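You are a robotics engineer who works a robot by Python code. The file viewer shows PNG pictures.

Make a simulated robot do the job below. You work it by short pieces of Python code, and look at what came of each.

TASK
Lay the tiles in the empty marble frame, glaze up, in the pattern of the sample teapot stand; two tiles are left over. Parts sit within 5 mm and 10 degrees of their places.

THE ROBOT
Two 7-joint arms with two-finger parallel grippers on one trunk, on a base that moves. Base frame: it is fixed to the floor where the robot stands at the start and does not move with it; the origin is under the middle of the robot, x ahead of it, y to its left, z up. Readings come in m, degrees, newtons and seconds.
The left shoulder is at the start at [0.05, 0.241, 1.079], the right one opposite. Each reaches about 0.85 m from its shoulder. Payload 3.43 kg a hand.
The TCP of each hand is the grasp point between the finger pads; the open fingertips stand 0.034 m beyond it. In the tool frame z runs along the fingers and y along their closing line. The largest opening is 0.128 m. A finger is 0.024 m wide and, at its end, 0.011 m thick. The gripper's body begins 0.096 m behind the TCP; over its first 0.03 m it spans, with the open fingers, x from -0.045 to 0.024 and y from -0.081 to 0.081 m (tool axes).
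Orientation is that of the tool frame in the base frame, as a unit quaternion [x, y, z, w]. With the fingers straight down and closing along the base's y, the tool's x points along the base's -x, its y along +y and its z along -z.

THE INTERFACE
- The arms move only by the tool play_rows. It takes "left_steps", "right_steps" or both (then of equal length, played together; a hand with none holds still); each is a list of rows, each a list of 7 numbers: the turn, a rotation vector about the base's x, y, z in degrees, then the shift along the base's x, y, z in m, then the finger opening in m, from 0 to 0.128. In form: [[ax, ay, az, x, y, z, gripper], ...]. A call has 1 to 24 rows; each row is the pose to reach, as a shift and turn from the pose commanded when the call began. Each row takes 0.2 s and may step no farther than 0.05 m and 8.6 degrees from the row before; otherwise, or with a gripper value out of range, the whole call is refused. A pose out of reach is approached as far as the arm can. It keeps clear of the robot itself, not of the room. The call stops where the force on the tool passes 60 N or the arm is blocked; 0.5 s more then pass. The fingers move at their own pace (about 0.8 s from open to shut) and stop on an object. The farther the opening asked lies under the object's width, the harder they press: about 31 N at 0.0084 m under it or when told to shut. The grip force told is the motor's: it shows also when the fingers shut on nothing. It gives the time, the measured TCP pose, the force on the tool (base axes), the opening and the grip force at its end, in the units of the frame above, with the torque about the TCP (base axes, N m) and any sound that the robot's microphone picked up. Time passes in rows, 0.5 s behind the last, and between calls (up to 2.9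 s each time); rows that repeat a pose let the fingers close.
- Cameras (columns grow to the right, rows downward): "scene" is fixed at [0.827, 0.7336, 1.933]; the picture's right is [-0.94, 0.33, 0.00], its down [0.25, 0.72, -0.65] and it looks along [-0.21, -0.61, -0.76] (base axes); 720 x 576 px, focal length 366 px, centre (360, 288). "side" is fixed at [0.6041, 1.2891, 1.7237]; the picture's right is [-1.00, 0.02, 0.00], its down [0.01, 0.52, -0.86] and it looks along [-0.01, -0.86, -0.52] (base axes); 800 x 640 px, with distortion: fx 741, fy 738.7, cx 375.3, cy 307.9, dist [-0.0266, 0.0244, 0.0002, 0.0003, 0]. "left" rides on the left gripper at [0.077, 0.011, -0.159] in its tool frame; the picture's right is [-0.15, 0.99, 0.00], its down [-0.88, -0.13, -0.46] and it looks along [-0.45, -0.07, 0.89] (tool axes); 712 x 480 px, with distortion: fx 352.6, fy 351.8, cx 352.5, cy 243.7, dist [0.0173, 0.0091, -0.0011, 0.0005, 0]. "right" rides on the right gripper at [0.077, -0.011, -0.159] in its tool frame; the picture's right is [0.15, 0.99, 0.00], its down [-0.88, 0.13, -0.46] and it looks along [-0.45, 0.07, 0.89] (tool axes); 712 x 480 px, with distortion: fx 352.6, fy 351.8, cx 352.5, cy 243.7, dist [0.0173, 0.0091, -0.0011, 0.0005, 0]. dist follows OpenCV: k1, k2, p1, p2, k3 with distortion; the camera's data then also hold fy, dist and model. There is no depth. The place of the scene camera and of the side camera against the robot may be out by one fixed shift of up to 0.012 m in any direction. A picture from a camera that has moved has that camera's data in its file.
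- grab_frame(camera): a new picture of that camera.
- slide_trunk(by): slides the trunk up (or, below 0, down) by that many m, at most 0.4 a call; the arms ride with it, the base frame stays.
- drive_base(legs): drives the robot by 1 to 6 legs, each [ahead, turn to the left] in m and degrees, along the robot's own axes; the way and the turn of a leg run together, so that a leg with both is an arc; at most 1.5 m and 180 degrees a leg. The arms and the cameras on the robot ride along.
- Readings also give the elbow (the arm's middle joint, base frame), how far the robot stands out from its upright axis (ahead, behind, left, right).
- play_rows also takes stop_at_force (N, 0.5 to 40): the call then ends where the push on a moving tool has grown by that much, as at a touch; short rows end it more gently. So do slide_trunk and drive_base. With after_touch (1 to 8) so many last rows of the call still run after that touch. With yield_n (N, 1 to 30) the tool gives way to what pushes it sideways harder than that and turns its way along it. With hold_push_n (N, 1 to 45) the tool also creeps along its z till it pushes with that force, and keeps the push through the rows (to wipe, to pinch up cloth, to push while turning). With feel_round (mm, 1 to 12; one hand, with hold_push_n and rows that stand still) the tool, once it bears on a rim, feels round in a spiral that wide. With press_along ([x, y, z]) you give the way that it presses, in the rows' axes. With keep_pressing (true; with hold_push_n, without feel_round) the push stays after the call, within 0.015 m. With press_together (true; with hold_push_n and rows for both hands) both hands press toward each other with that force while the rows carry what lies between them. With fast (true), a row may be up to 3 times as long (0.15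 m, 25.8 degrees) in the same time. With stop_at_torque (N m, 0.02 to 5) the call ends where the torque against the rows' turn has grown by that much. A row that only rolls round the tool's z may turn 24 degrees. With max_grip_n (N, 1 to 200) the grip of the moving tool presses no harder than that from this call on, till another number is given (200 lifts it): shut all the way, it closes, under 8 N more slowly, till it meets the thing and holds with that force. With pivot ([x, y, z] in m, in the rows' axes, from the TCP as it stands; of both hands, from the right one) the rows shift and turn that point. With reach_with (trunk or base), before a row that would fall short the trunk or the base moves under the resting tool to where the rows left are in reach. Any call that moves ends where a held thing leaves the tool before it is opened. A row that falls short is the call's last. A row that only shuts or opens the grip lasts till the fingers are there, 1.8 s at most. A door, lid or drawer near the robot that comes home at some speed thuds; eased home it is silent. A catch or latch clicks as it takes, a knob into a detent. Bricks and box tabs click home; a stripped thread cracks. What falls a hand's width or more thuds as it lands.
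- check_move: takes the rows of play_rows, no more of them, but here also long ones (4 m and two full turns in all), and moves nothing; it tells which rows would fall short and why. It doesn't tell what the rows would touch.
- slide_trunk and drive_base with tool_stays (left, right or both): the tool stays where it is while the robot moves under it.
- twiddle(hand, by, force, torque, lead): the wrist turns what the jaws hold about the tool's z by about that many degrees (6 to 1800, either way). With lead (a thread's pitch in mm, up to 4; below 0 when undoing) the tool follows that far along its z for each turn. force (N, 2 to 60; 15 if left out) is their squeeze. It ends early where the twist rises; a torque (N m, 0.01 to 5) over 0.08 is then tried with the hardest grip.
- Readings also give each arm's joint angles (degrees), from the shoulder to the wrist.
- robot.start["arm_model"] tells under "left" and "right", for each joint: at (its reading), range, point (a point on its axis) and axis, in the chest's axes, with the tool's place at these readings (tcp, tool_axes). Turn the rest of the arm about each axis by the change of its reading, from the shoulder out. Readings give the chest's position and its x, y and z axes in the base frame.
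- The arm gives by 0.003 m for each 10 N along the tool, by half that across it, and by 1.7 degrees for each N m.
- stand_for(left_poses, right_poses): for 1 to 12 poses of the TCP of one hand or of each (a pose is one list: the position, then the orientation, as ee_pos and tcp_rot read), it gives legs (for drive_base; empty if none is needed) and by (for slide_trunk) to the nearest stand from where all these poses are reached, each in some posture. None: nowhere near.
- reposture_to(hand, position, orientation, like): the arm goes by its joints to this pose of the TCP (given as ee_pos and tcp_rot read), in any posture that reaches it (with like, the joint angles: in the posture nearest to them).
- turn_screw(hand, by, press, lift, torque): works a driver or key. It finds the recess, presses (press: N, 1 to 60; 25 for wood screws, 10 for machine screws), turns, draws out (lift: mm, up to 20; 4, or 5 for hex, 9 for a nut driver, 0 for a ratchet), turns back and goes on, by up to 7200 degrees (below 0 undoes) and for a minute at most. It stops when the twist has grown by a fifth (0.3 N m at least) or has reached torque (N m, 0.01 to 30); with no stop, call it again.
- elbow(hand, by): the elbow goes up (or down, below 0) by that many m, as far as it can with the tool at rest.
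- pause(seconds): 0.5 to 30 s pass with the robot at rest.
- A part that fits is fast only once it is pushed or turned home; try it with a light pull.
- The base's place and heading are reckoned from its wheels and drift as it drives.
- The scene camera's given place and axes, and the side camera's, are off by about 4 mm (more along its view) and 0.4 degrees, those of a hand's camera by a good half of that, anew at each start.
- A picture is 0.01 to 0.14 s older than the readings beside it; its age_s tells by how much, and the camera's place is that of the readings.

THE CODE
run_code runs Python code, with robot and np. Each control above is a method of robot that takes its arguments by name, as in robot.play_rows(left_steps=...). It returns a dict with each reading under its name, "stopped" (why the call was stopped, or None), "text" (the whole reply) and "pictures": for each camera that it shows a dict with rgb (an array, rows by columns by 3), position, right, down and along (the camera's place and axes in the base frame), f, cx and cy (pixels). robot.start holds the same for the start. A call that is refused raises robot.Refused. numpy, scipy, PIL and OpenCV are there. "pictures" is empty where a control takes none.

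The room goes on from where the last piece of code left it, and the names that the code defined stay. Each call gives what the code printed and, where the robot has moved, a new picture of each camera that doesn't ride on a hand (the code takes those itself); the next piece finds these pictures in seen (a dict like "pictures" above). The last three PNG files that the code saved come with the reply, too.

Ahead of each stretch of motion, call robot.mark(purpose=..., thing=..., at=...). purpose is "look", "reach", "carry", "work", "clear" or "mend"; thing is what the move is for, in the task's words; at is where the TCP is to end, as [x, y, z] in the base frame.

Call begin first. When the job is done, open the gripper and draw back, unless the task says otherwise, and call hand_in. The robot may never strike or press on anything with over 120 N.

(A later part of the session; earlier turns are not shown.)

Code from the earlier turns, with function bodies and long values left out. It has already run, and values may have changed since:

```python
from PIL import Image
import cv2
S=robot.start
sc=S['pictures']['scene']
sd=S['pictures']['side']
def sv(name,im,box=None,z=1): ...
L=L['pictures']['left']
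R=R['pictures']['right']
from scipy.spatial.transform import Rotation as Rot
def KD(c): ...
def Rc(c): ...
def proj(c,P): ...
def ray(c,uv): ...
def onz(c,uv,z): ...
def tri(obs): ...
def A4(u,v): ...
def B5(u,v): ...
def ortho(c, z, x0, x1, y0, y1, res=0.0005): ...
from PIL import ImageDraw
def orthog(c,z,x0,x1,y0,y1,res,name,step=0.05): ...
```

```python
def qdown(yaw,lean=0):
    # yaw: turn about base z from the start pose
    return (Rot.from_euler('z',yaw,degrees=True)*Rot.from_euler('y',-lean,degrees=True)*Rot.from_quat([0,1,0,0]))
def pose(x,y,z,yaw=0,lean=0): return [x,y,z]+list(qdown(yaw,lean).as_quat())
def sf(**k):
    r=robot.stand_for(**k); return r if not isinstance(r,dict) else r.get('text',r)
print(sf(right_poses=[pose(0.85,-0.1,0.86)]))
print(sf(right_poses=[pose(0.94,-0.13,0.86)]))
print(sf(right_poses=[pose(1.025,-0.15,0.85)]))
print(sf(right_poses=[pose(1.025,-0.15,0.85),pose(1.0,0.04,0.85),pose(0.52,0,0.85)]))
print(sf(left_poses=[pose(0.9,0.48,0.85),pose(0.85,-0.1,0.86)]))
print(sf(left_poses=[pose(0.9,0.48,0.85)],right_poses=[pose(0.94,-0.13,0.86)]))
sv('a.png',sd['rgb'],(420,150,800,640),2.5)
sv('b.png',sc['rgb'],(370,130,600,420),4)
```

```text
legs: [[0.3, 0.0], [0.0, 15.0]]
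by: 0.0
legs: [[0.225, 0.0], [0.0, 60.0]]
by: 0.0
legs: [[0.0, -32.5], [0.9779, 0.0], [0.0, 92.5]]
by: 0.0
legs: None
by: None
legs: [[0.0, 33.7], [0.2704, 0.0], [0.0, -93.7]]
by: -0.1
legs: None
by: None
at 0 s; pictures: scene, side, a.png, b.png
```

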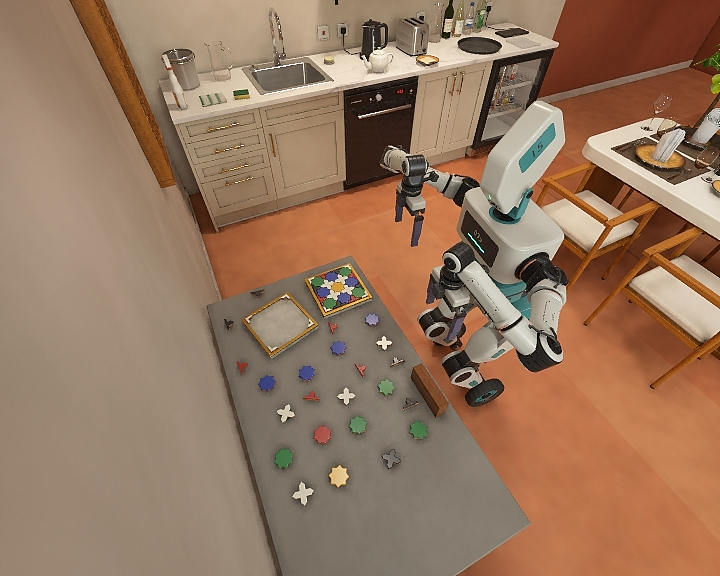

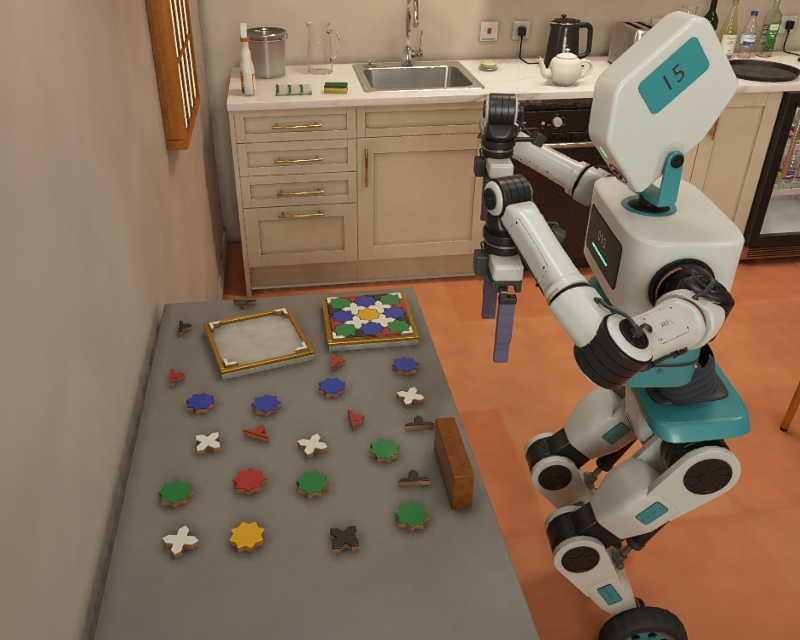

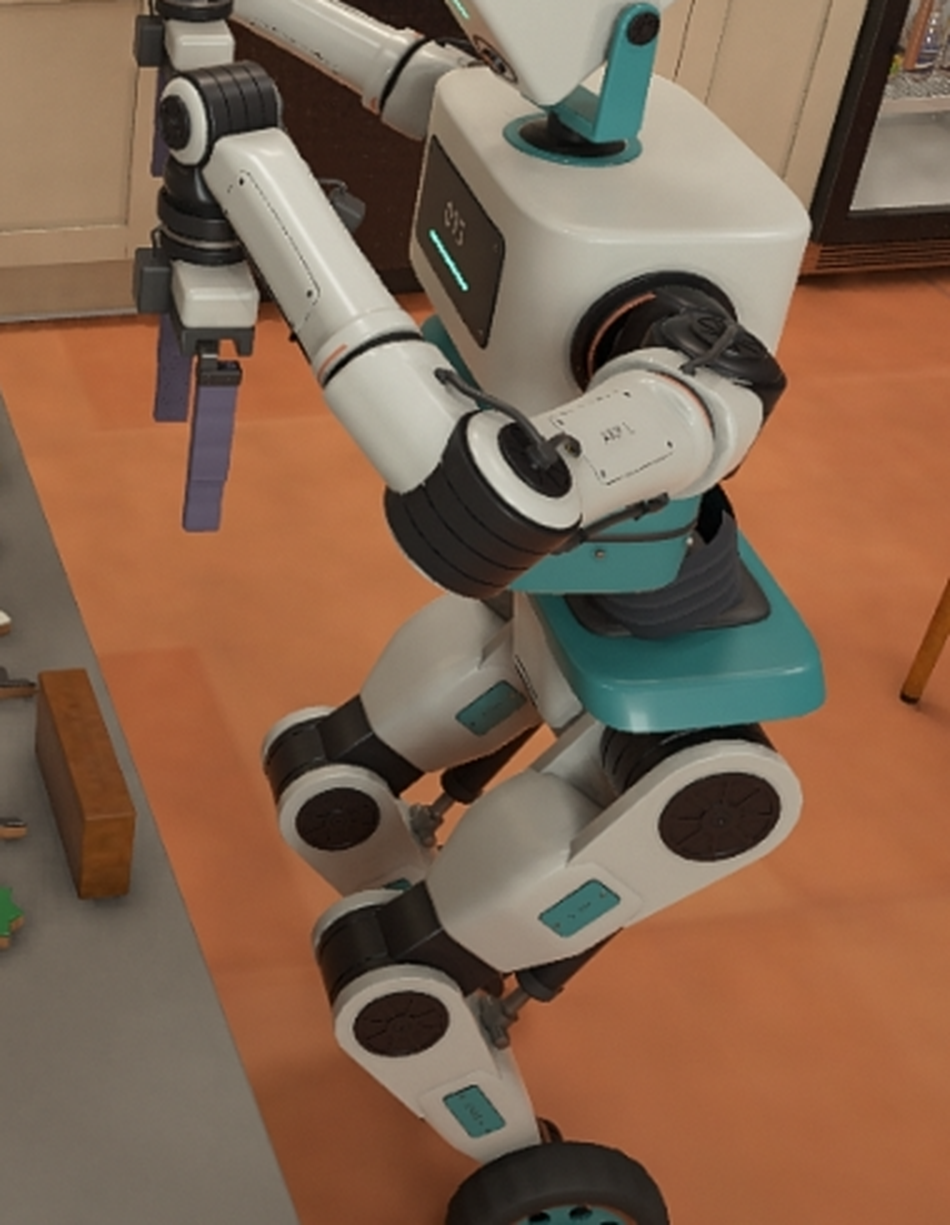

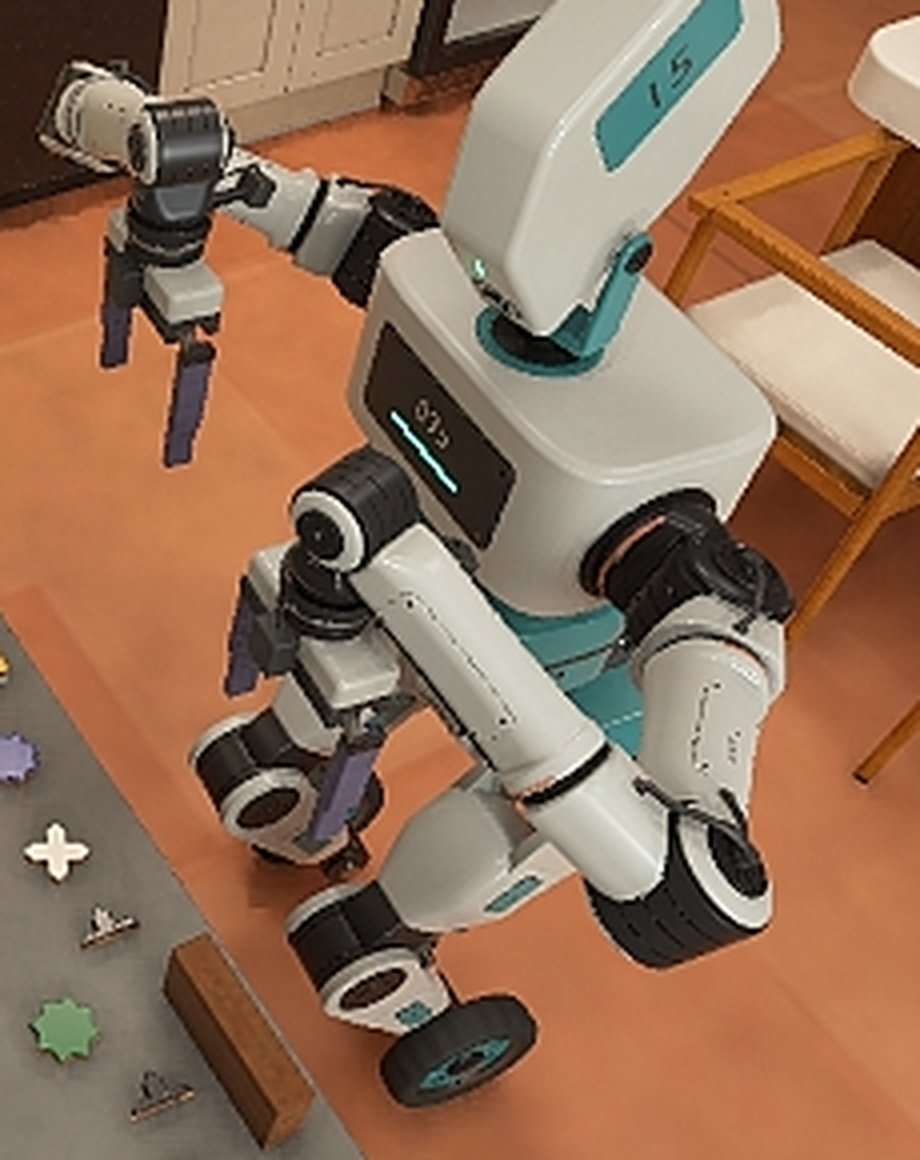

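```python
p=np.array(S['right_ee_pos'])
for x in [0.5,0.55,0.58,0.6,0.62,0.64,0.66]:
    r=robot.check_move(right_steps=[[0,0,0,x-p[0],-0.24-p[1],0.86-p[2],0.08]])
    print(x,r['text'] if isinstance(r,dict) else r)
print(r.keys())
def A25(u,v): return np.array([420+u/2.5-.5,150+v/2.5-.5])
def B4(u,v): return np.array([370+u/4-.5,130+v/4-.5])
print('knee L',tri([(sd,A25(402,1022)),(sc,B4(372,988))]))
print('knee R',tri([(sd,A25(338,820)),(sc,B4(268,808))]))
print('bar',tri([(sd,A25(465,289)),(sc,B4(456,491))]))
print('thigh badge',tri([(sd,A25(578,915)),(sc,B4(512,893))]))
print('hip plate front-left (y=.2)');
for nm,uv,y in [('hip plate',A25(585,700),0.2),('hip plate2',A25(522,598),0.0),('waist',A25(515,590),0.1),('chestlow',A25(422,330),-0.1),('hip',A25(720,818),0.25)]:
    d=ray(sd,uv)[0];t=(y-sd['position'][1])/d[1];print(nm,sd['position']+t*d)
```

```text
0.5 every row is in reach
0.55 every row is in reach
0.58 every row is in reach
0.6 every row is in reach
0.62 every row is in reach
0.64 every row is in reach
0.66 every row is in reach
dict_keys(['stopped', 'text', 'every row is in reach', 'pictures'])
knee L (array([0.11962083, 0.15088134, 0.36807508]), [array([ 0.1, -0.1]), array([-0.1,  0. ])])
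knee R (array([ 0.11746944, -0.11648489,  0.36102294]), [array([ 0.3, -0.1]), array([-0.1,  0.1])])
bar (array([0.13674164, 0.0253275 , 1.05849467]), [array([ 1.1, -0.8]), array([-0.6,  0.5])])
thigh badge (array([-0.01621472,  0.15451833,  0.50926171]), [array([ 1.5, -0.9]), array([-0.7,  0.5])])
hip plate front-left (y=.2)
hip plate [0.0516846  0.2        0.78992858]
hip plate2 [0.02918099 0.         0.73603942]
waist [0.08093979 0.1        0.82084273]
chestlow [ 0.12335918 -0.1         0.95089446]
hip [-0.0516056   0.25        0.71262491]
at 0 s; pictures: scene, side
```

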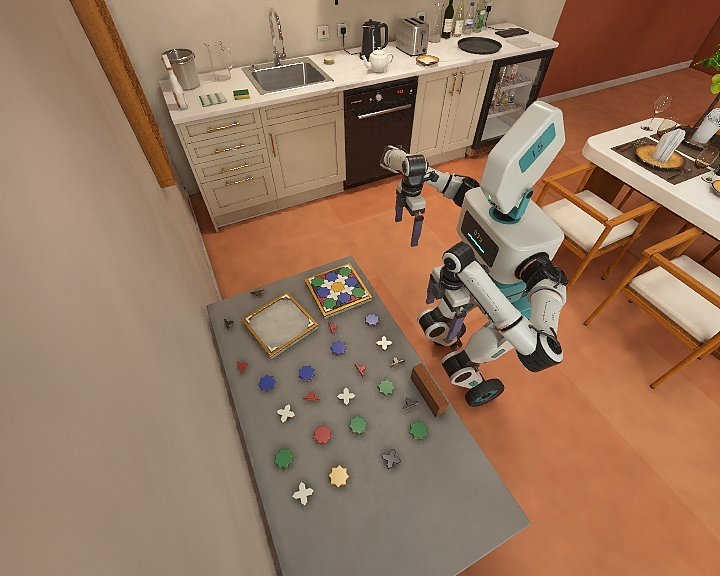

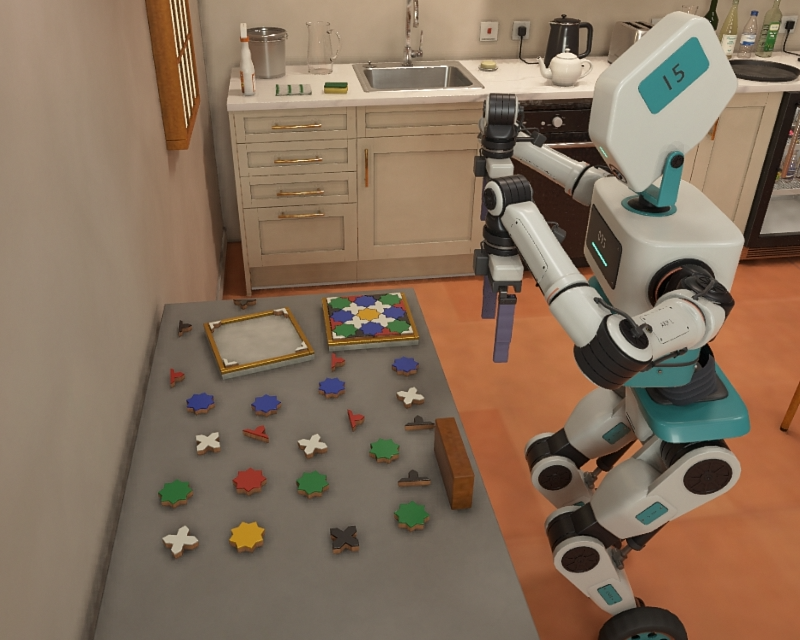

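```python
for x in [0.665,0.67,0.68,0.70,0.74]:
    r=robot.check_move(right_steps=[[0,0,0,x-p[0],-0.24-p[1],0.86-p[2],0.08]])
    print(x,r['text'])
def legs2pose(legs,x=0,y=0,h=0):
    for a,t in legs:
        t=np.radians(t)
        if abs(t)<1e-9: x+=a*np.cos(h);y+=a*np.sin(h)
        else:
            r=a/t; x+=r*(np.sin(h+t)-np.sin(h)); y+=-r*(np.cos(h+t)-np.cos(h)); h+=t
    return np.round([x,y,np.degrees(h)],3)
for k in [dict(right_poses=[pose(x,-0.24,0.86)],left_poses=[pose(x,0.24,0.86)]) for x in (0.7,0.75,0.8,0.85,0.88,0.9)]+[dict(right_poses=[pose(1.025,-0.15,0.85,0,l)]) for l in (10,20,30)]:
    r=robot.stand_for(**k); print(k['right_poses'][0][:3],r['legs'],r['by'],legs2pose(r['legs']) if r['legs'] else None)
```

```text
0.665 right hand would fall short: row 1 (row 1: joint 7 at its end (1 is at the shoulder); short by 0.004 m and 0.0 degrees; no clear posture reaches the last pose from here; it does with the base 0.1 m ahead and 0.0 to the left; it does with the tool turned by [0.0, -15.0, 0.0] degrees about the base axes; with reach_with the robot looks for a place from which the rows are in reach)
0.67 right hand would fall short: row 1 (row 1: joint 7 at its end (1 is at the shoulder); short by 0.009 m and 0.0 degrees; no clear posture reaches the last pose from here; it does with the base 0.1 m ahead and 0.0 to the left; it does with the tool turned by [0.0, -15.0, 0.0] degrees about the base axes; with reach_with the robot looks for a place from which the rows are in reach)
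0.68 right hand would fall short: row 1 (row 1: joint 7 at its end (1 is at the shoulder); short by 0.022 m and 0.0 degrees; no clear posture reaches the last pose from here; it does with the base 0.1 m ahead and 0.0 to the left; it does with the tool turned by [0.0, -15.0, 0.0] degrees about the base axes; with reach_with the robot looks for a place from which the rows are in reach)
0.7 right hand would fall short: row 1 (row 1: joint 7 at its end (1 is at the shoulder); short by 0.046 m and 0.0 degrees; no clear posture reaches the last pose from here; it does with the base 0.1 m ahead and 0.0 to the left; it does with the tool turned by [0.0, -30.0, 0.0] degrees about the base axes; with reach_with the robot looks for a place from which the rows are in reach)
0.74 right hand would fall short: row 1 (row 1: joint 7 at its end (1 is at the shoulder); short by 0.093 m and 0.0 degrees; no clear posture reaches the last pose from here; it does with the base 0.2 m ahead and 0.0 to the left; with reach_with the robot looks for a place from which the rows are in reach)
[0.7, -0.24, 0.86] [[0.225, 0.0]] 0.0 [0.225 0.    0.   ]
[0.75, -0.24, 0.86] [[0.225, 0.0]] 0.0 [0.225 0.    0.   ]
[0.8, -0.24, 0.86] [[0.3, 0.0]] 0.0 [0.3 0.  0. ]
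[0.85, -0.24, 0.86] [[0.3, 0.0]] 0.0 [0.3 0.  0. ]
[0.88, -0.24, 0.86] [[0.3, 0.0]] 0.0 [0.3 0.  0. ]
[0.9, -0.24, 0.86] [[0.3, 0.0]] 0.0 [0.3 0.  0. ]
[1.025, -0.15, 0.85] [[0.0, -18.4], [0.2372, 0.0], [0.0, 78.4]] 0.0 [ 0.225 -0.075 60.   ]
[1.025, -0.15, 0.85] [[0.0, -18.4], [0.2372, 0.0], [0.0, 78.4]] 0.0 [ 0.225 -0.075 60.   ]
[1.025, -0.15, 0.85] [[0.3, 0.0], [0.0, 15.0]] 0.0 [ 0.3  0.  15. ]
at 0 s; pictures: scene, side
```

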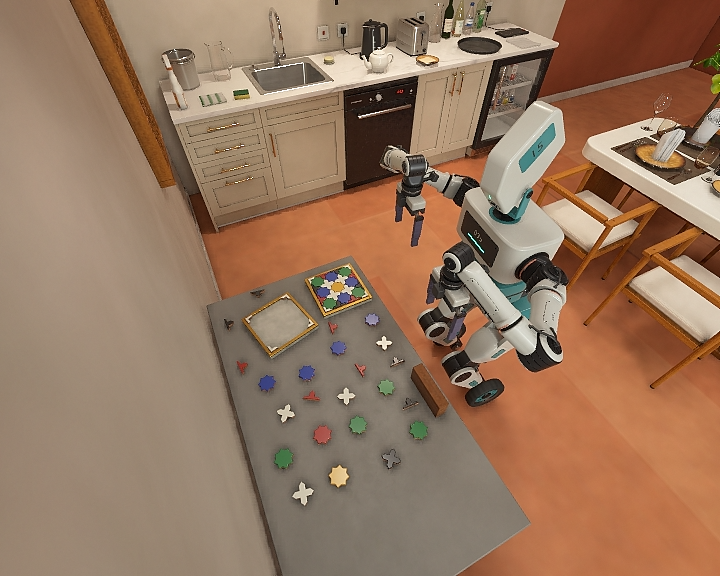

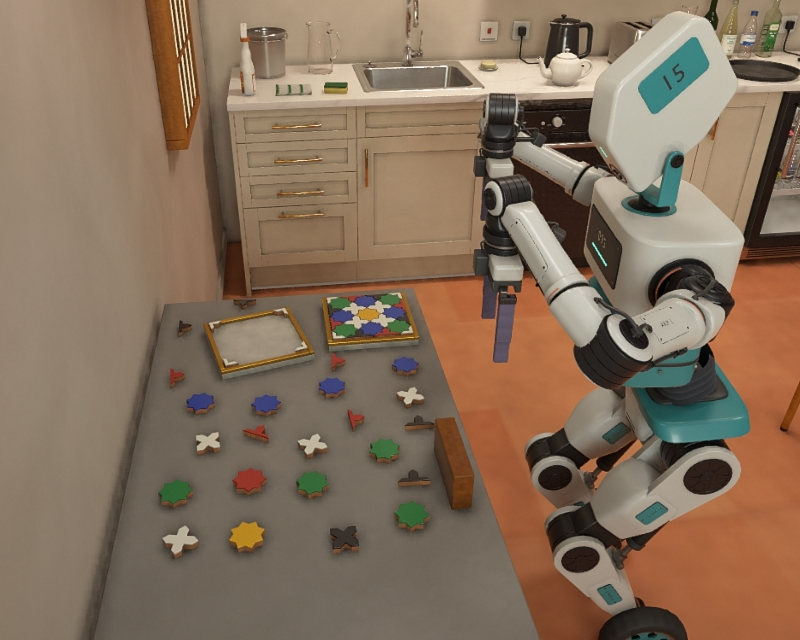

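```python
import time, os
print(os.cpu_count())
AM=S['arm_model']
def rodr(a,t):
    K=np.array([[0,-a[2],a[1]],[a[2],0,-a[0]],[-a[1],a[0],0]]); return np.eye(3)+np.sin(t)*K+(1-np.cos(t))*K@K
def fk(h,q):
    m=AM[h]; Rr=np.eye(3); t=np.zeros(3); pts=[];axs=[]
    for i in range(7):
        a=np.array(m['axis'][i]);a=a/np.linalg.norm(a);pp=np.array(m['point'][i])
        pts.append(Rr@pp+t);axs.append(Rr@a)
        Ri=rodr(a,np.radians(q[i]-m['at'][i]))
        t=Rr@(pp-Ri@pp)+t; Rr=Rr@Ri
    return Rr@np.array(m['tcp'])+t, Rr@np.array(m['tool_axes']).T, np.array(pts),np.array(axs)
np.set_printoptions(precision=4,suppress=True,linewidth=160)
for h in ('left','right'):
    for q in ([0]*7,[90,0,0,0,0,0,0],[90,0,0,30,0,-90,0],[90,0,-90,60,-90,90,0],[90,0,-90,60,90,-90,0]):
        a=fk(h,q);print(h,q,a[0],'x',a[1][:,0],'z',a[1][:,2],'elb',a[2][3],'wr',a[2][5])
t0=time.time();r=robot.check_move(right_steps=[[0,0,0,0.1,0,-0.2,0.08]]);print(time.time()-t0)
```

```text
2
left [0, 0, 0, 0, 0, 0, 0] [ 0.0501  0.2412 -0.8459] x [-1.      0.0002  0.0001] z [-0.0001  0.     -1.    ] elb [ 0.07    0.2412 -0.3099] wr [ 0.05    0.2413 -0.6099]
left [90, 0, 0, 0, 0, 0, 0] [0.8959 0.2412 0.0001] x [-0.0001  0.0002 -1.    ] z [ 1.      0.     -0.0001] elb [0.3599 0.2412 0.02  ] wr [ 0.6599  0.2413 -0.    ]
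left [90, 0, 0, 30, 0, -90, 0] [ 0.7478  0.2412 -0.0517] x [-0.8661  0.0001 -0.4999] z [ 0.4999  0.0002 -0.8661] elb [0.3599 0.2412 0.02  ] wr [0.6297 0.2413 0.1526]
left [90, 0, -90, 60, -90, 90, 0] [ 0.5272 -0.0285 -0.2361] x [ 0.4999 -0.8661 -0.    ] z [ 0.0001  0.     -1.    ] elb [0.3599 0.2211 0.    ] wr [ 0.5272 -0.0287 -0.0001]
left [90, 0, -90, 60, 90, -90, 0] [ 0.5273 -0.0287 -0.236 ] x [-0.4999  0.8661  0.0001] z [ 0.      0.0001 -1.    ] elb [0.3599 0.2211 0.    ] wr [ 0.5273 -0.0286  0.    ]
right [0, 0, 0, 0, 0, 0, 0] [ 0.0501 -0.2411 -0.846 ] x [-1. -0. -0.] z [ 0.     -0.0001 -1.    ] elb [ 0.0701 -0.2411 -0.31  ] wr [ 0.05   -0.2411 -0.61  ]
right [90, 0, 0, 0, 0, 0, 0] [ 0.896  -0.2411  0.0001] x [ 0. -0. -1.] z [ 1.     -0.0001  0.    ] elb [ 0.36   -0.2411  0.0201] wr [ 0.66   -0.2411  0.    ]
right [90, 0, 0, 30, 0, -90, 0] [ 0.7478 -0.2411 -0.0517] x [-0.866   0.0002 -0.5   ] z [ 0.5    -0.0001 -0.866 ] elb [ 0.36   -0.2411  0.0201] wr [ 0.6298 -0.2411  0.1527]
right [90, 0, -90, 60, -90, 90, 0] [ 0.5273  0.0286 -0.236 ] x [ 0.5002  0.8659 -0.0001] z [ 0.     -0.0001 -1.    ] elb [ 0.36   -0.2212 -0.0001] wr [ 0.5274  0.0286 -0.    ]
right [90, 0, -90, 60, 90, -90, 0] [ 0.5274  0.0286 -0.2361] x [-0.5002 -0.8659 -0.0001] z [ 0.0001  0.     -1.    ] elb [ 0.36   -0.2212 -0.0001] wr [ 0.5273  0.0286 -0.0001]
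0.16631317138671875
at 0 s; pictures: scene, side
```

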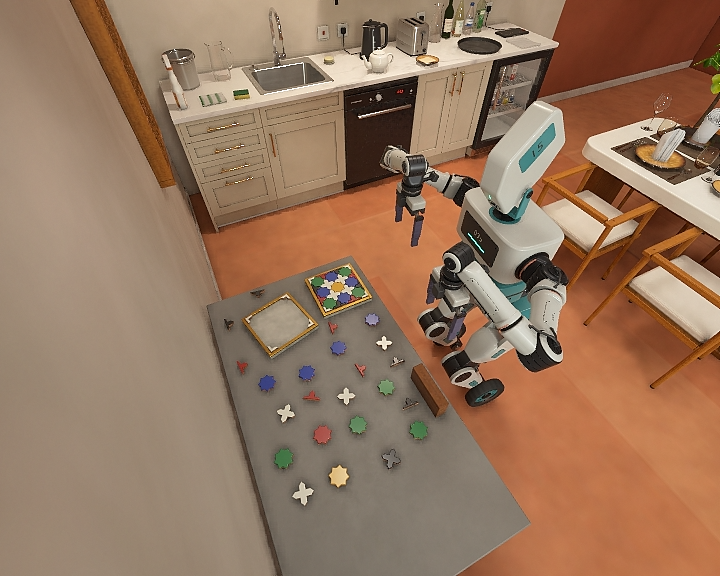

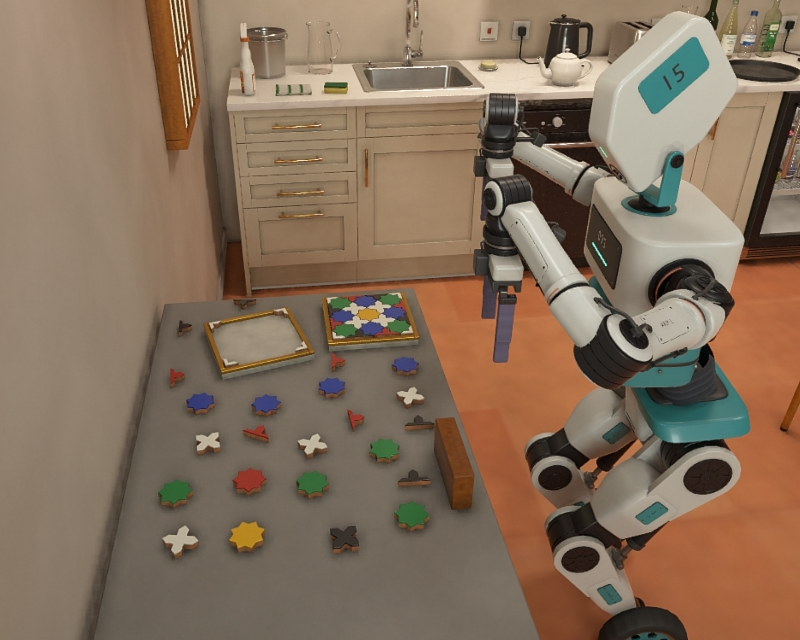

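```python
print('leg foot R cam',onz(R,[[598/2,279/2],[627/2,281/2],[625/2,305/2]],0))
print('leg foot L cam',onz(L,[[428/2,305/2],[443/2,310/2],[445/2,330/2]],0))
for z in (0.4,0.5,0.6,0.7): print('leg top',z,onz(R,[[490/2,440/2],[558/2,443/2]],z))
print('edge R top',onz(R,[[470/2,456/2],[880/2,470/2],[1400/2,482/2]],0.80))
print('edge L top',onz(L,[[100/2,507/2],[700/2,356/2],[1400/2,162/2]],0.80))
print('edge R bot',onz(R,[[480/2,443/2],[880/2,456/2],[1400/2,467/2]],0.78))
print('wheels R cam',onz(R,[[696/2,45/2],[800/2,62/2],[942/2,90/2],[1042/2,103/2]],0.37))
print('L wheel hub',tri([(sd,np.array([420+565/2.5,150+1232/2.5])),(sc,B4(466,1064))]))
print('L wheel hub scene only z=.1',onz(sc,[B4(466,1064)],0.1), onz(sc,[B4(466,1064)],0.085))
sv('a.png',sd['rgb'],(600,340,780,500),6)
sv('b.png',sc['rgb'],(440,250,570,420),7)
```

```text
leg foot R cam [[ 0.5191 -0.3054  0.    ]
 [ 0.5151 -0.2564  0.    ]
 [ 0.5559 -0.256   0.    ]]
leg foot L cam [[ 0.5103 -0.2774  0.    ]
 [ 0.5219 -0.2552  0.    ]
 [ 0.5551 -0.2625  0.    ]]
leg top 0.4 [[ 0.6571 -0.3793  0.4   ]
 [ 0.6486 -0.2934  0.4   ]]
leg top 0.5 [[ 0.6099 -0.353   0.5   ]
 [ 0.6024 -0.2775  0.5   ]]
leg top 0.6 [[ 0.5627 -0.3268  0.6   ]
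 [ 0.5562 -0.2616  0.6   ]]
leg top 0.7 [[ 0.5155 -0.3005  0.7   ]
 [ 0.51   -0.2457  0.7   ]]
edge R top [[ 0.482  -0.2874  0.8   ]
 [ 0.4521 -0.0133  0.8   ]
 [ 0.4114  0.3302  0.8   ]]
edge L top [[ 0.4716 -0.1885  0.8   ]
 [ 0.427   0.2032  0.8   ]
 [ 0.3809  0.5635  0.8   ]]
edge R bot [[ 0.481  -0.2864  0.78  ]
 [ 0.4502 -0.0092  0.78  ]
 [ 0.4074  0.3462  0.78  ]]
wheels R cam [[ 0.194  -0.1799  0.37  ]
 [ 0.193  -0.0708  0.37  ]
 [ 0.1965  0.0827  0.37  ]
 [ 0.1936  0.191   0.37  ]]
L wheel hub (array([-0.0673,  0.187 ,  0.1014]), [array([-1.2,  0.6]), array([ 0.5, -0.4])])
L wheel hub scene only z=.1 [[-0.0644  0.1876  0.1   ]] [[-0.0717  0.1831  0.085 ]]
at 0 s; pictures: a.png, b.png
```

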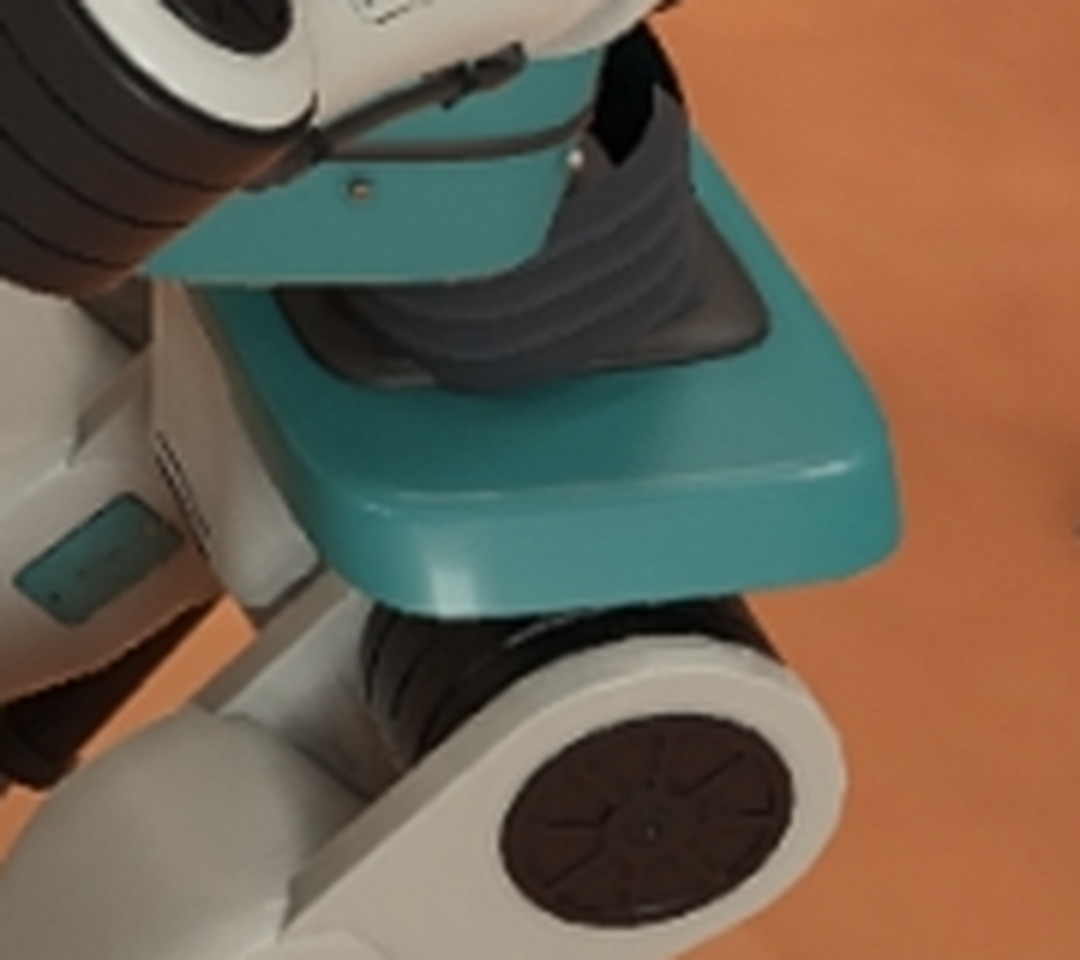

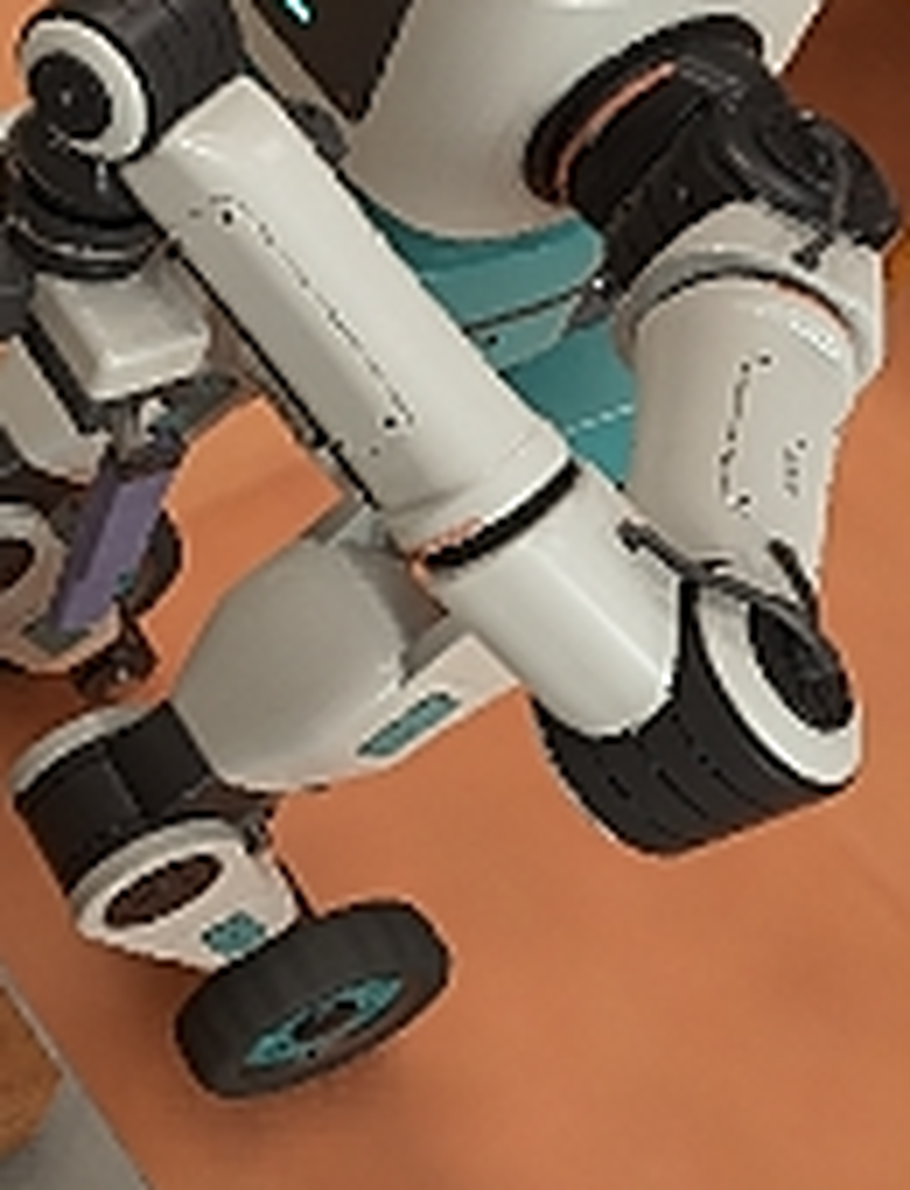

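```python
print(S['right_tcp_rot'],S['right_ee_pos'],repr(R['position']),R['right'].tolist())
PITCH=0.06
def offset_poly(P,e):
    P=np.array(P,float);n=len(P);out=[]
    for i in range(n):
        a,b,c=P[i-1],P[i],P[(i+1)%n]
        d1=(b-a)/np.linalg.norm(b-a);d2=(c-b)/np.linalg.norm(c-b)
        n1=np.array([-d1[1],d1[0]]);n2=np.array([-d2[1],d2[0]])
        out.append(b+e*(n1+n2)/(1+n1@n2))
    return np.array(out)
def r2(t):
    t=np.radians(t);return np.array([[np.cos(t),-np.sin(t)],[np.sin(t),np.cos(t)]])
def shape(kind,p=None,e=0.0):
    Rr=(p or PITCH)/2;a=Rr/np.sqrt(2);w=Rr-a
    if kind=='star': P=[r2(k*22.5)@[Rr if k%2==0 else a/np.cos(np.pi/8),0] for k in range(16)]
    if kind=='cross': P=[r2(90*k)@v for k in range(4) for v in np.array([(w,-w),(a,-w),(Rr,0),(a,w)])]
    if kind=='half': P=[(0,-Rr),(w,-a),(w,-w),(a,-w),(Rr,0),(a,w),(w,w),(w,a),(0,Rr)]
    if kind=='quarter': P=[(0,0),(Rr,0),(a,w),(w,w),(w,a),(0,Rr)]
    return offset_poly(P,e)
SYM={'star':45,'cross':90,'half':360,'quarter':360}
# name: kind, colour, x, y, yaw
T0={'Ra':('half','r',.677,-.012,180),'Rb':('half','r',.638,.183,190),'Rc':('half','r',.812,.225,-115),'Rd':('half','r',1.012,.04,193),
'Ka':('half','k',.528,.35,-90),'Kb':('half','k',.507,.203,-87),'Kc':('half','k',1.035,-.153,193),'Kd':('half','k',.905,-.278,88),
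'Wa':('cross','w',.518,.113,-15),'Wb':('cross','w',.705,.254,-15),'Wc':('cross','w',.90,.245,-35),'Wd':('cross','w',.90,.479,-5),
'Ba':('star','b',.523,.004,0),'Bb':('star','b',.677,.077,20),'Bc':('star','b',.805,.132,0),'Bd':('star','b',.936,.127,-10),
'Ga':('star','g',.574,.27,20),'Gb':('star','g',.534,.429,0),'Gc':('star','g',.70,.355,-5),'Gd':('star','g',.932,.374,0),'Y':('star','y',.796,.47,22),
'xR':('star','r',.809,.346,0),'xK':('cross','k',.642,.475,45)}
def coarse(c,kind,x,y,z,yaw,rng=0.014,dyaw=None,res=0.0005,valid=None):
    h=0.036+rng
    xs=np.arange(-h,h+1e-9,res);X,Y=np.meshgrid(x+xs,y+xs,indexing='ij')
    uv=proj(c,np.stack([X,Y,np.full_like(X,z)],-1)).astype(np.float32)
    im=cv2.remap(c['rgb'],uv[...,0],uv[...,1],cv2.INTER_LINEAR).astype(np.float32)
    V=np.ones(X.shape,np.float32) if valid is None else cv2.remap(valid.astype(np.float32),uv[...,0],uv[...,1],cv2.INTER_NEAREST)
    n=int(0.036/res);best=None
    dy=dyaw or min(SYM[kind]/2,14)
    for t in np.arange(yaw-dy,yaw+dy+.1,1.0):
        def msk(e):
            P=shape(kind,None,e)@r2(t).T
            m=np.zeros((2*n+1,2*n+1),np.uint8);cv2.fillPoly(m,[np.round((P[:,::-1]/res+n)*16).astype(np.int32)],1,shift=4);return m.astype(np.float32)
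        mi=msk(0.001);mo=cv2.dilate(mi,cv2.getStructuringElement(cv2.MORPH_ELLIPSE,(15,15)))-cv2.dilate(mi,np.ones((3,3)))
        cc=lambda A,m:cv2.matchTemplate(A,m,cv2.TM_CCORR)
        ni=cc(V,mi)+1e-3;no=cc(V,mo)+1e-3
        mu=np.stack([cc(im[...,k]*V,mi)/ni for k in range(3)],-1);muo=np.stack([cc(im[...,k]*V,mo)/no for k in range(3)],-1)
        sq=(im**2).sum(-1)*V
        vi=cc(sq,mi)/ni-(mu**2).sum(-1)
        vo=cc(sq,mo)/no-2*(mu*muo).sum(-1)+(mu**2).sum(-1)
        s=vo/(vi+60)*(ni>0.3*mi.sum())
        i,j=np.unravel_index(np.argmax(s),s.shape)
        if best is None or s[i,j]>best[0]: best=(s[i,j],X[i+n,j+n],Y[i+n,j+n],t)
    return best
E={}
for nme,(k,col,x,y,t) in T0.items():
    a=coarse(sd,k,x,y,0.812,t,0.01,22 if k=='star' else None);b=coarse(sc,k,x,y,0.812,t,0.01,22 if k=='star' else None)
    E[nme]=(a,b);print(nme,np.round(a,4),np.round(b,4))
```

```text
[0.0, 1.0, 0.001, -0.001] [0.3422, -0.1504, 1.0719] array([ 0.265 , -0.1613,  1.2306]) [-0.1464, 0.9892, 0.0016]
Ra [  7.0759   0.679   -0.0135 181.    ] [  4.0078   0.6815  -0.021  178.    ]
Rb [  8.0793   0.6365   0.1815 191.    ] [  5.2938   0.639    0.176  190.    ]
Rc [   6.9207    0.812     0.2255 -116.    ] [   4.4901    0.8165    0.223  -114.    ]
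Rd [  8.2318   1.0115   0.0395 194.    ] [  5.6658   1.0195   0.0355 195.    ]
Ka [ 14.8659   0.5235   0.353  -86.    ] [  3.5394   0.5215   0.3465 -79.    ]
Kb [ 15.2767   0.5045   0.2045 -85.    ] [  2.9129   0.5045   0.1975 -85.    ]
Kc [ 17.4124   1.0345  -0.1525 189.    ] [ 16.6481   1.0445  -0.16   189.    ]
Kd [ 4.1662  0.8995 -0.2725 96.    ] [ 6.6233  0.91   -0.2845 86.    ]
Wa [ 45.8386   0.517    0.1125 -19.    ] [ 41.551   0.519   0.107 -19.   ]
Wb [ 63.4277   0.704    0.254  -16.    ] [ 60.0378   0.707    0.2515 -16.    ]
Wc [ 64.6086   0.897    0.244  -32.    ] [ 56.1168   0.9025   0.2425 -32.    ]
Wd [77.7246  0.8995  0.4765 -5.    ] [73.039   0.9035  0.478  -5.    ]
Ba [11.1859  0.5215  0.0025  6.    ] [10.4714  0.5235 -0.004   6.    ]
Bb [12.7066  0.6745  0.0765 24.    ] [ 8.1104  0.6765  0.072  21.    ]
Bc [15.081   0.802   0.1325  6.    ] [8.8798 0.8065 0.1285 6.    ]
Bd [13.1932  0.933   0.1245 -8.    ] [10.1849  0.9395  0.1215 -6.    ]
Ga [13.9796  0.5715  0.268  16.    ] [13.1351  0.5735  0.2645 18.    ]
Gb [14.3718  0.532   0.4275 -6.    ] [ 8.4367  0.532   0.426  -6.    ]
Gc [ 15.7407   0.698    0.352  -11.    ] [  9.504    0.7005   0.351  -11.    ]
Gd [15.8323  0.93    0.371   4.    ] [7.1048 0.9335 0.371  4.    ]
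Y [37.4724  0.7955  0.468  22.    ] [41.6996  0.7985  0.4685 24.    ]
xR [15.4548  0.8075  0.343   4.    ] [9.0996 0.8105 0.3425 4.    ]
xK [23.3932  0.641   0.4745 53.    ] [ 2.9185  0.6415  0.4725 54.    ]
at 0 s; pictures: none, as the robot has not moved
```

```python
TT={}
for n,(a,b) in E.items():
    t=(a[3]+b[3])/2 if n not in('Ka',) else a[3]
    TT[n]=np.array([(a[1]+b[1])/2,(a[2]+b[2])/2+0.003,t])
FR=np.array([0.85,-0.093,19.5])
def fpos(u,v,F=None):
    F=FR if F is None else F
    return F[:2]+r2(F[2])@np.array([u,v])*PITCH
def emu(stand,seq,psi0=180):
    bx,by,h=stand; rows=[]
    for (x,y,z,psi) in seq:
        q=r2(-h)@np.array([x-bx,y-by])
        rows.append([0,0,psi-h-psi0,q[0]-p[0],q[1]-p[1],z-p[2],0.05])
    try: return robot.check_move(right_steps=rows)['text']
    except Exception as e: return 'ERR '+str(e)
st1=(0.258,-0.088,50)
def gp(n): 
    x,y,t=TT[n]; return (np.array([x,y])+(r2(t)@[0.0145,0] if T0[n][0]=='half' else 0))
plan1=[('Kd',178,(-.5,-1.25),199.5),('Ka',184,(.5,1.25),199.5),('Rb',100,(-.5,1.25),199.5),('Kc',100,(1.25,-.5),109.5),('Rd',104,(1.25,.5),109.5),('Ra',90,(.5,-1.25),19.5),('Kb',5,(-1.25,.5),109.5),('Rc',-25,(-1.25,-.5),109.5),
('Wa',116,(-.5,-.5),154.5),('Wb',119,(-.5,.5),154.5),('Ba',96,(-1,0),109.5),('Ga',107,(-1,-1),109.5),('Bb',112,(0,-1),109.5),('Gc',124,(-1,1),109.5),('Wc',103,(.5,-.5),109.5)]
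def chk(st,plan):
  for n,ps,uv,ps2 in plan:
    g=gp(n);f=fpos(*uv)
    print(n,emu(st,[(*fpos(0,0),0.93,150),(*g,0.90,ps),(*g,0.84,ps),(*g,0.90,ps),(*f,0.90,ps2),(*f,0.855,ps2)])[:330])
chk(st1,plan1)
st2=(0.234,0.219,52)
plan2=[('Wc',103,(.5,-.5),64.5),('Wd',130,(.5,.5),154.5),('Y',112,(0,0),109.5),('Gd',94,(1,1),109.5),('Gb',129,(1,-1),109.5),('Gc',124,(-1,1),109.5),('Bd',83,(1,0),64.5),('Bc',96,(0,1),109.5),('Bb',67,(0,-1),64.5),('Rd',104,(1.25,.5),109.5),('Gd',94,(-1,-1),109.5)]
print();chk(st2,plan2)
```

```text
Kd every row is in reach
Ka every row is in reach
Rb every row is in reach
Kc every row is in reach
Rd every row is in reach
Ra every row is in reach
Kb every row is in reach
Rc every row is in reach
Wa every row is in reach
Wb every row is in reach
Ba right hand would fall short: row 2, 3, 4, 5 (row 2: joint 4 at its end (1 is at the shoulder); short by 0.061 m and 10.0 degrees; another posture of the arm reaches the last pose; with reach_with the robot looks for a place from which the rows are in reach)
Ga every row is in reach
Bb every row is in reach
Gc every row is in reach
Wc right hand would fall short: row 2, 3, 4 (row 2: the arm is stretched; short by 0.008 m and 1.0 degrees; another posture of the arm reaches the last pose; with reach_with the robot looks for a place from which the rows are in reach)

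Wc right hand would fall short: row 1, 2 (row 1: joint 1, 6 at its end (1 is at the shoulder); short by 0.355 m and 50.0 degrees; another posture of the arm reaches the last pose; with reach_with the robot looks for a place from which the rows are in reach)
Wd right hand would fall short: row 1, 2 (row 1: joint 1, 6 at its end (1 is at the shoulder); short by 0.355 m and 50.0 degrees; another posture of the arm reaches the last pose; with reach_with the robot looks for a place from which the rows are in reach)
Y right hand would fall short: row 1, 2 (row 1: joint 1, 6 at its end (1 is at the shoulder); short by 0.355 m and 50.0 degrees; another posture of the arm reaches the last pose; with reach_with the robot looks for a place from which the rows are in reach)
Gd right hand would fall short: row 1, 2 (row 1: joint 1, 6 at its end (1 is at the shoulder); short by 0.355 m and 50.0 degrees; another posture of the arm reaches the last pose; with reach_with the robot looks for a place from which the rows are in reach)
Gb right hand would fall short: row 1, 2 (row 1: joint 1, 6 at its end (1 is at the shoulder); short by 0.355 m and 50.0 degrees; another posture of the arm reaches the last pose; with reach_with the robot looks for a place from which the rows are in reach)
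Gc right hand would fall short: row 1, 2 (row 1: joint 1, 6 at its end (1 is at the shoulder); short by 0.355 m and 50.0 degrees; another posture of the arm reaches the last pose; with reach_with the robot looks for a place from which the rows are in reach)
Bd right hand would fall short: row 1, 2, 3, 4, 5, 6 (row 1: joint 1, 6 at its end (1 is at the shoulder); short by 0.355 m and 50.0 degrees; another posture of the arm reaches the last pose; with reach_with the robot looks for a place from which the rows are in reach)
Bc right hand would fall short: row 1, 2, 3, 4, 5, 6 (row 1: joint 1, 6 at its end (1 is at the shoulder); short by 0.355 m and 50.0 degrees; another posture of the arm reaches the last pose; with reach_with the robot looks for a place from which the rows are in reach)
Bb right hand would fall short: row 1, 2, 3, 4, 5, 6 (row 1: joint 1, 6 at its end (1 is at the shoulder); short by 0.355 m and 50.0 degrees; another posture of the arm reaches the last pose; with reach_with the robot looks for a place from which the rows are in reach)
Rd right hand would fall short: row 1, 2, 3, 4, 5, 6 (row 1: joint 1, 6 at its end (1 is at the shoulder); short by 0.355 m and 50.0 degrees; another posture of the arm reaches the last pose; with reach_with the robot looks for a place from which the rows are in reach)
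Gd right hand would fall short: row 1, 2 (row 1: joint 1, 6 at its end (1 is at the shoulder); short by 0.355 m and 50.0 degrees; another posture of the arm reaches the last pose; with reach_with the robot looks for a place from which the rows are in reach)
at 0 s; pictures: scene, side
```

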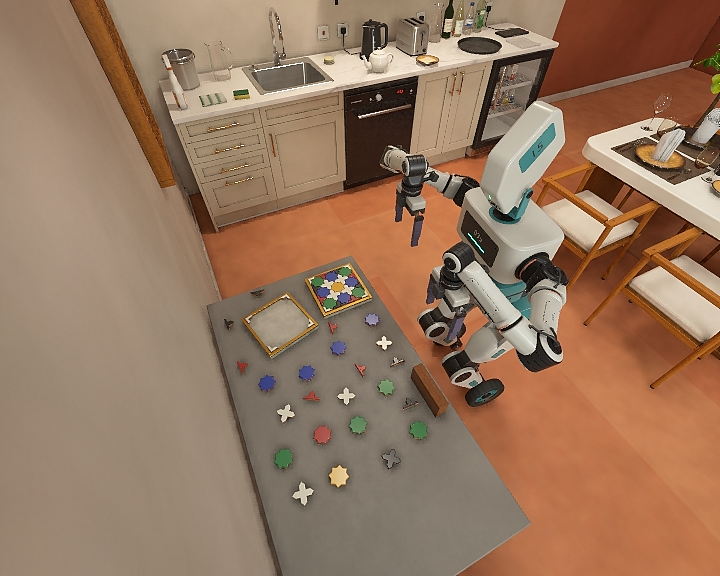

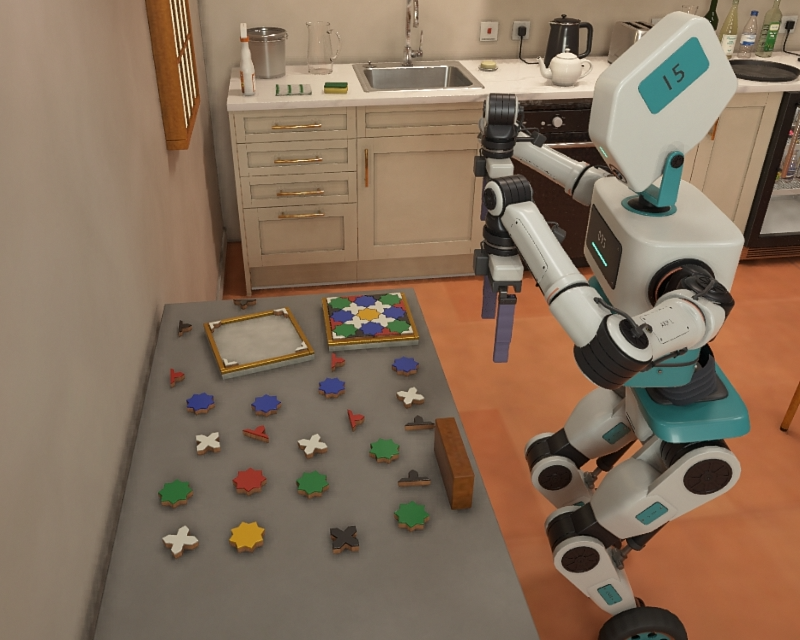

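```python
def polar_seq(st,a,b,n=4):
    bx,by,h=st; sh=np.array([bx,by])+r2(h)@[0.05,-0.241]
    pa=np.array(a[:2])-sh;pb=np.array(b[:2])-sh
    ra,rb=np.linalg.norm(pa),np.linalg.norm(pb);ta,tb=np.arctan2(pa[1],pa[0]),np.arctan2(pb[1],pb[0])
    return [(*(sh+(ra+(rb-ra)*s)*np.array([np.cos(ta+(tb-ta)*s),np.sin(ta+(tb-ta)*s)])),a[2]+(b[2]-a[2])*s,a[3]+(b[3]-a[3])*s) for s in np.linspace(0,1,n+1)[1:]]
st0=(0,0,0)
for az in (20,0,-30):
  for r_ in (0.2,0.22,0.24,0.26,0.28):
    g=np.array([0.05,-0.241])+r2(az)@[r_,0]
    print(az,r_,emu(st0,[(0.45,-0.2,0.92,80),(*g,0.88,60),(*g,0.84,60)])[:140])
def chk(st,plan):
  bx,by,h=st
  for n,ps,uv,ps2 in plan:
    g=gp(n);f=fpos(*uv);a=(*(np.array([bx,by])+r2(h)@[0.5,-0.24]),0.92,100+h)
    seq=[a]+polar_seq(st,a,(*g,0.88,ps))+[(*g,0.84,ps),(*g,0.88,ps)]+polar_seq(st,(*g,0.88,ps),(*f,0.89,ps2))+[(*f,0.855,ps2)]
    print(n,emu(st,seq)[:170])
print();chk(st2,plan2)
```

```text
20 0.2 right hand would fall short: row 2, 3 (row 2: joint 4 at its end (1 is at the shoulder); short by 0.029 m and 3.0 degrees; the last pose is 
20 0.22 right hand would fall short: row 2, 3 (row 2: joint 4 at its end (1 is at the shoulder); short by 0.006 m and 1.0 degrees; the last pose is 
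20 0.24 every row is in reach
20 0.26 every row is in reach
20 0.28 every row is in reach
0 0.2 right hand would fall short: row 2, 3 (row 2: joint 4 at its end (1 is at the shoulder); short by 0.028 m and 3.0 degrees; the last pose is 
0 0.22 right hand would fall short: row 2, 3 (row 2: joint 4 at its end (1 is at the shoulder); short by 0.007 m and 1.0 degrees; the last pose is 
0 0.24 every row is in reach
0 0.26 every row is in reach
0 0.28 every row is in reach
-30 0.2 right hand would fall short: row 2, 3 (row 2: joint 4 at its end (1 is at the shoulder); short by 0.047 m and 3.0 degrees; the last pose is 
-30 0.22 right hand would fall short: row 2, 3 (row 2: joint 4 at its end (1 is at the shoulder); short by 0.012 m and 1.0 degrees; the last pose is 
-30 0.24 every row is in reach
-30 0.26 every row is in reach
-30 0.28 every row is in reach

Wc every row is in reach
Wd every row is in reach
Y every row is in reach
Gd every row is in reach
Gb every row is in reach
Gc every row is in reach
Bd every row is in reach
Bc every row is in reach
Bb right hand would fall short: row 6 (row 6: joint 4 at its end (1 is at the shoulder); short by 0.03 m and 0.0 degrees; another posture of the arm reaches the last pose; w
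Rd every row is in reach
Gd every row is in reach
at 0 s; pictures: scene, side
```

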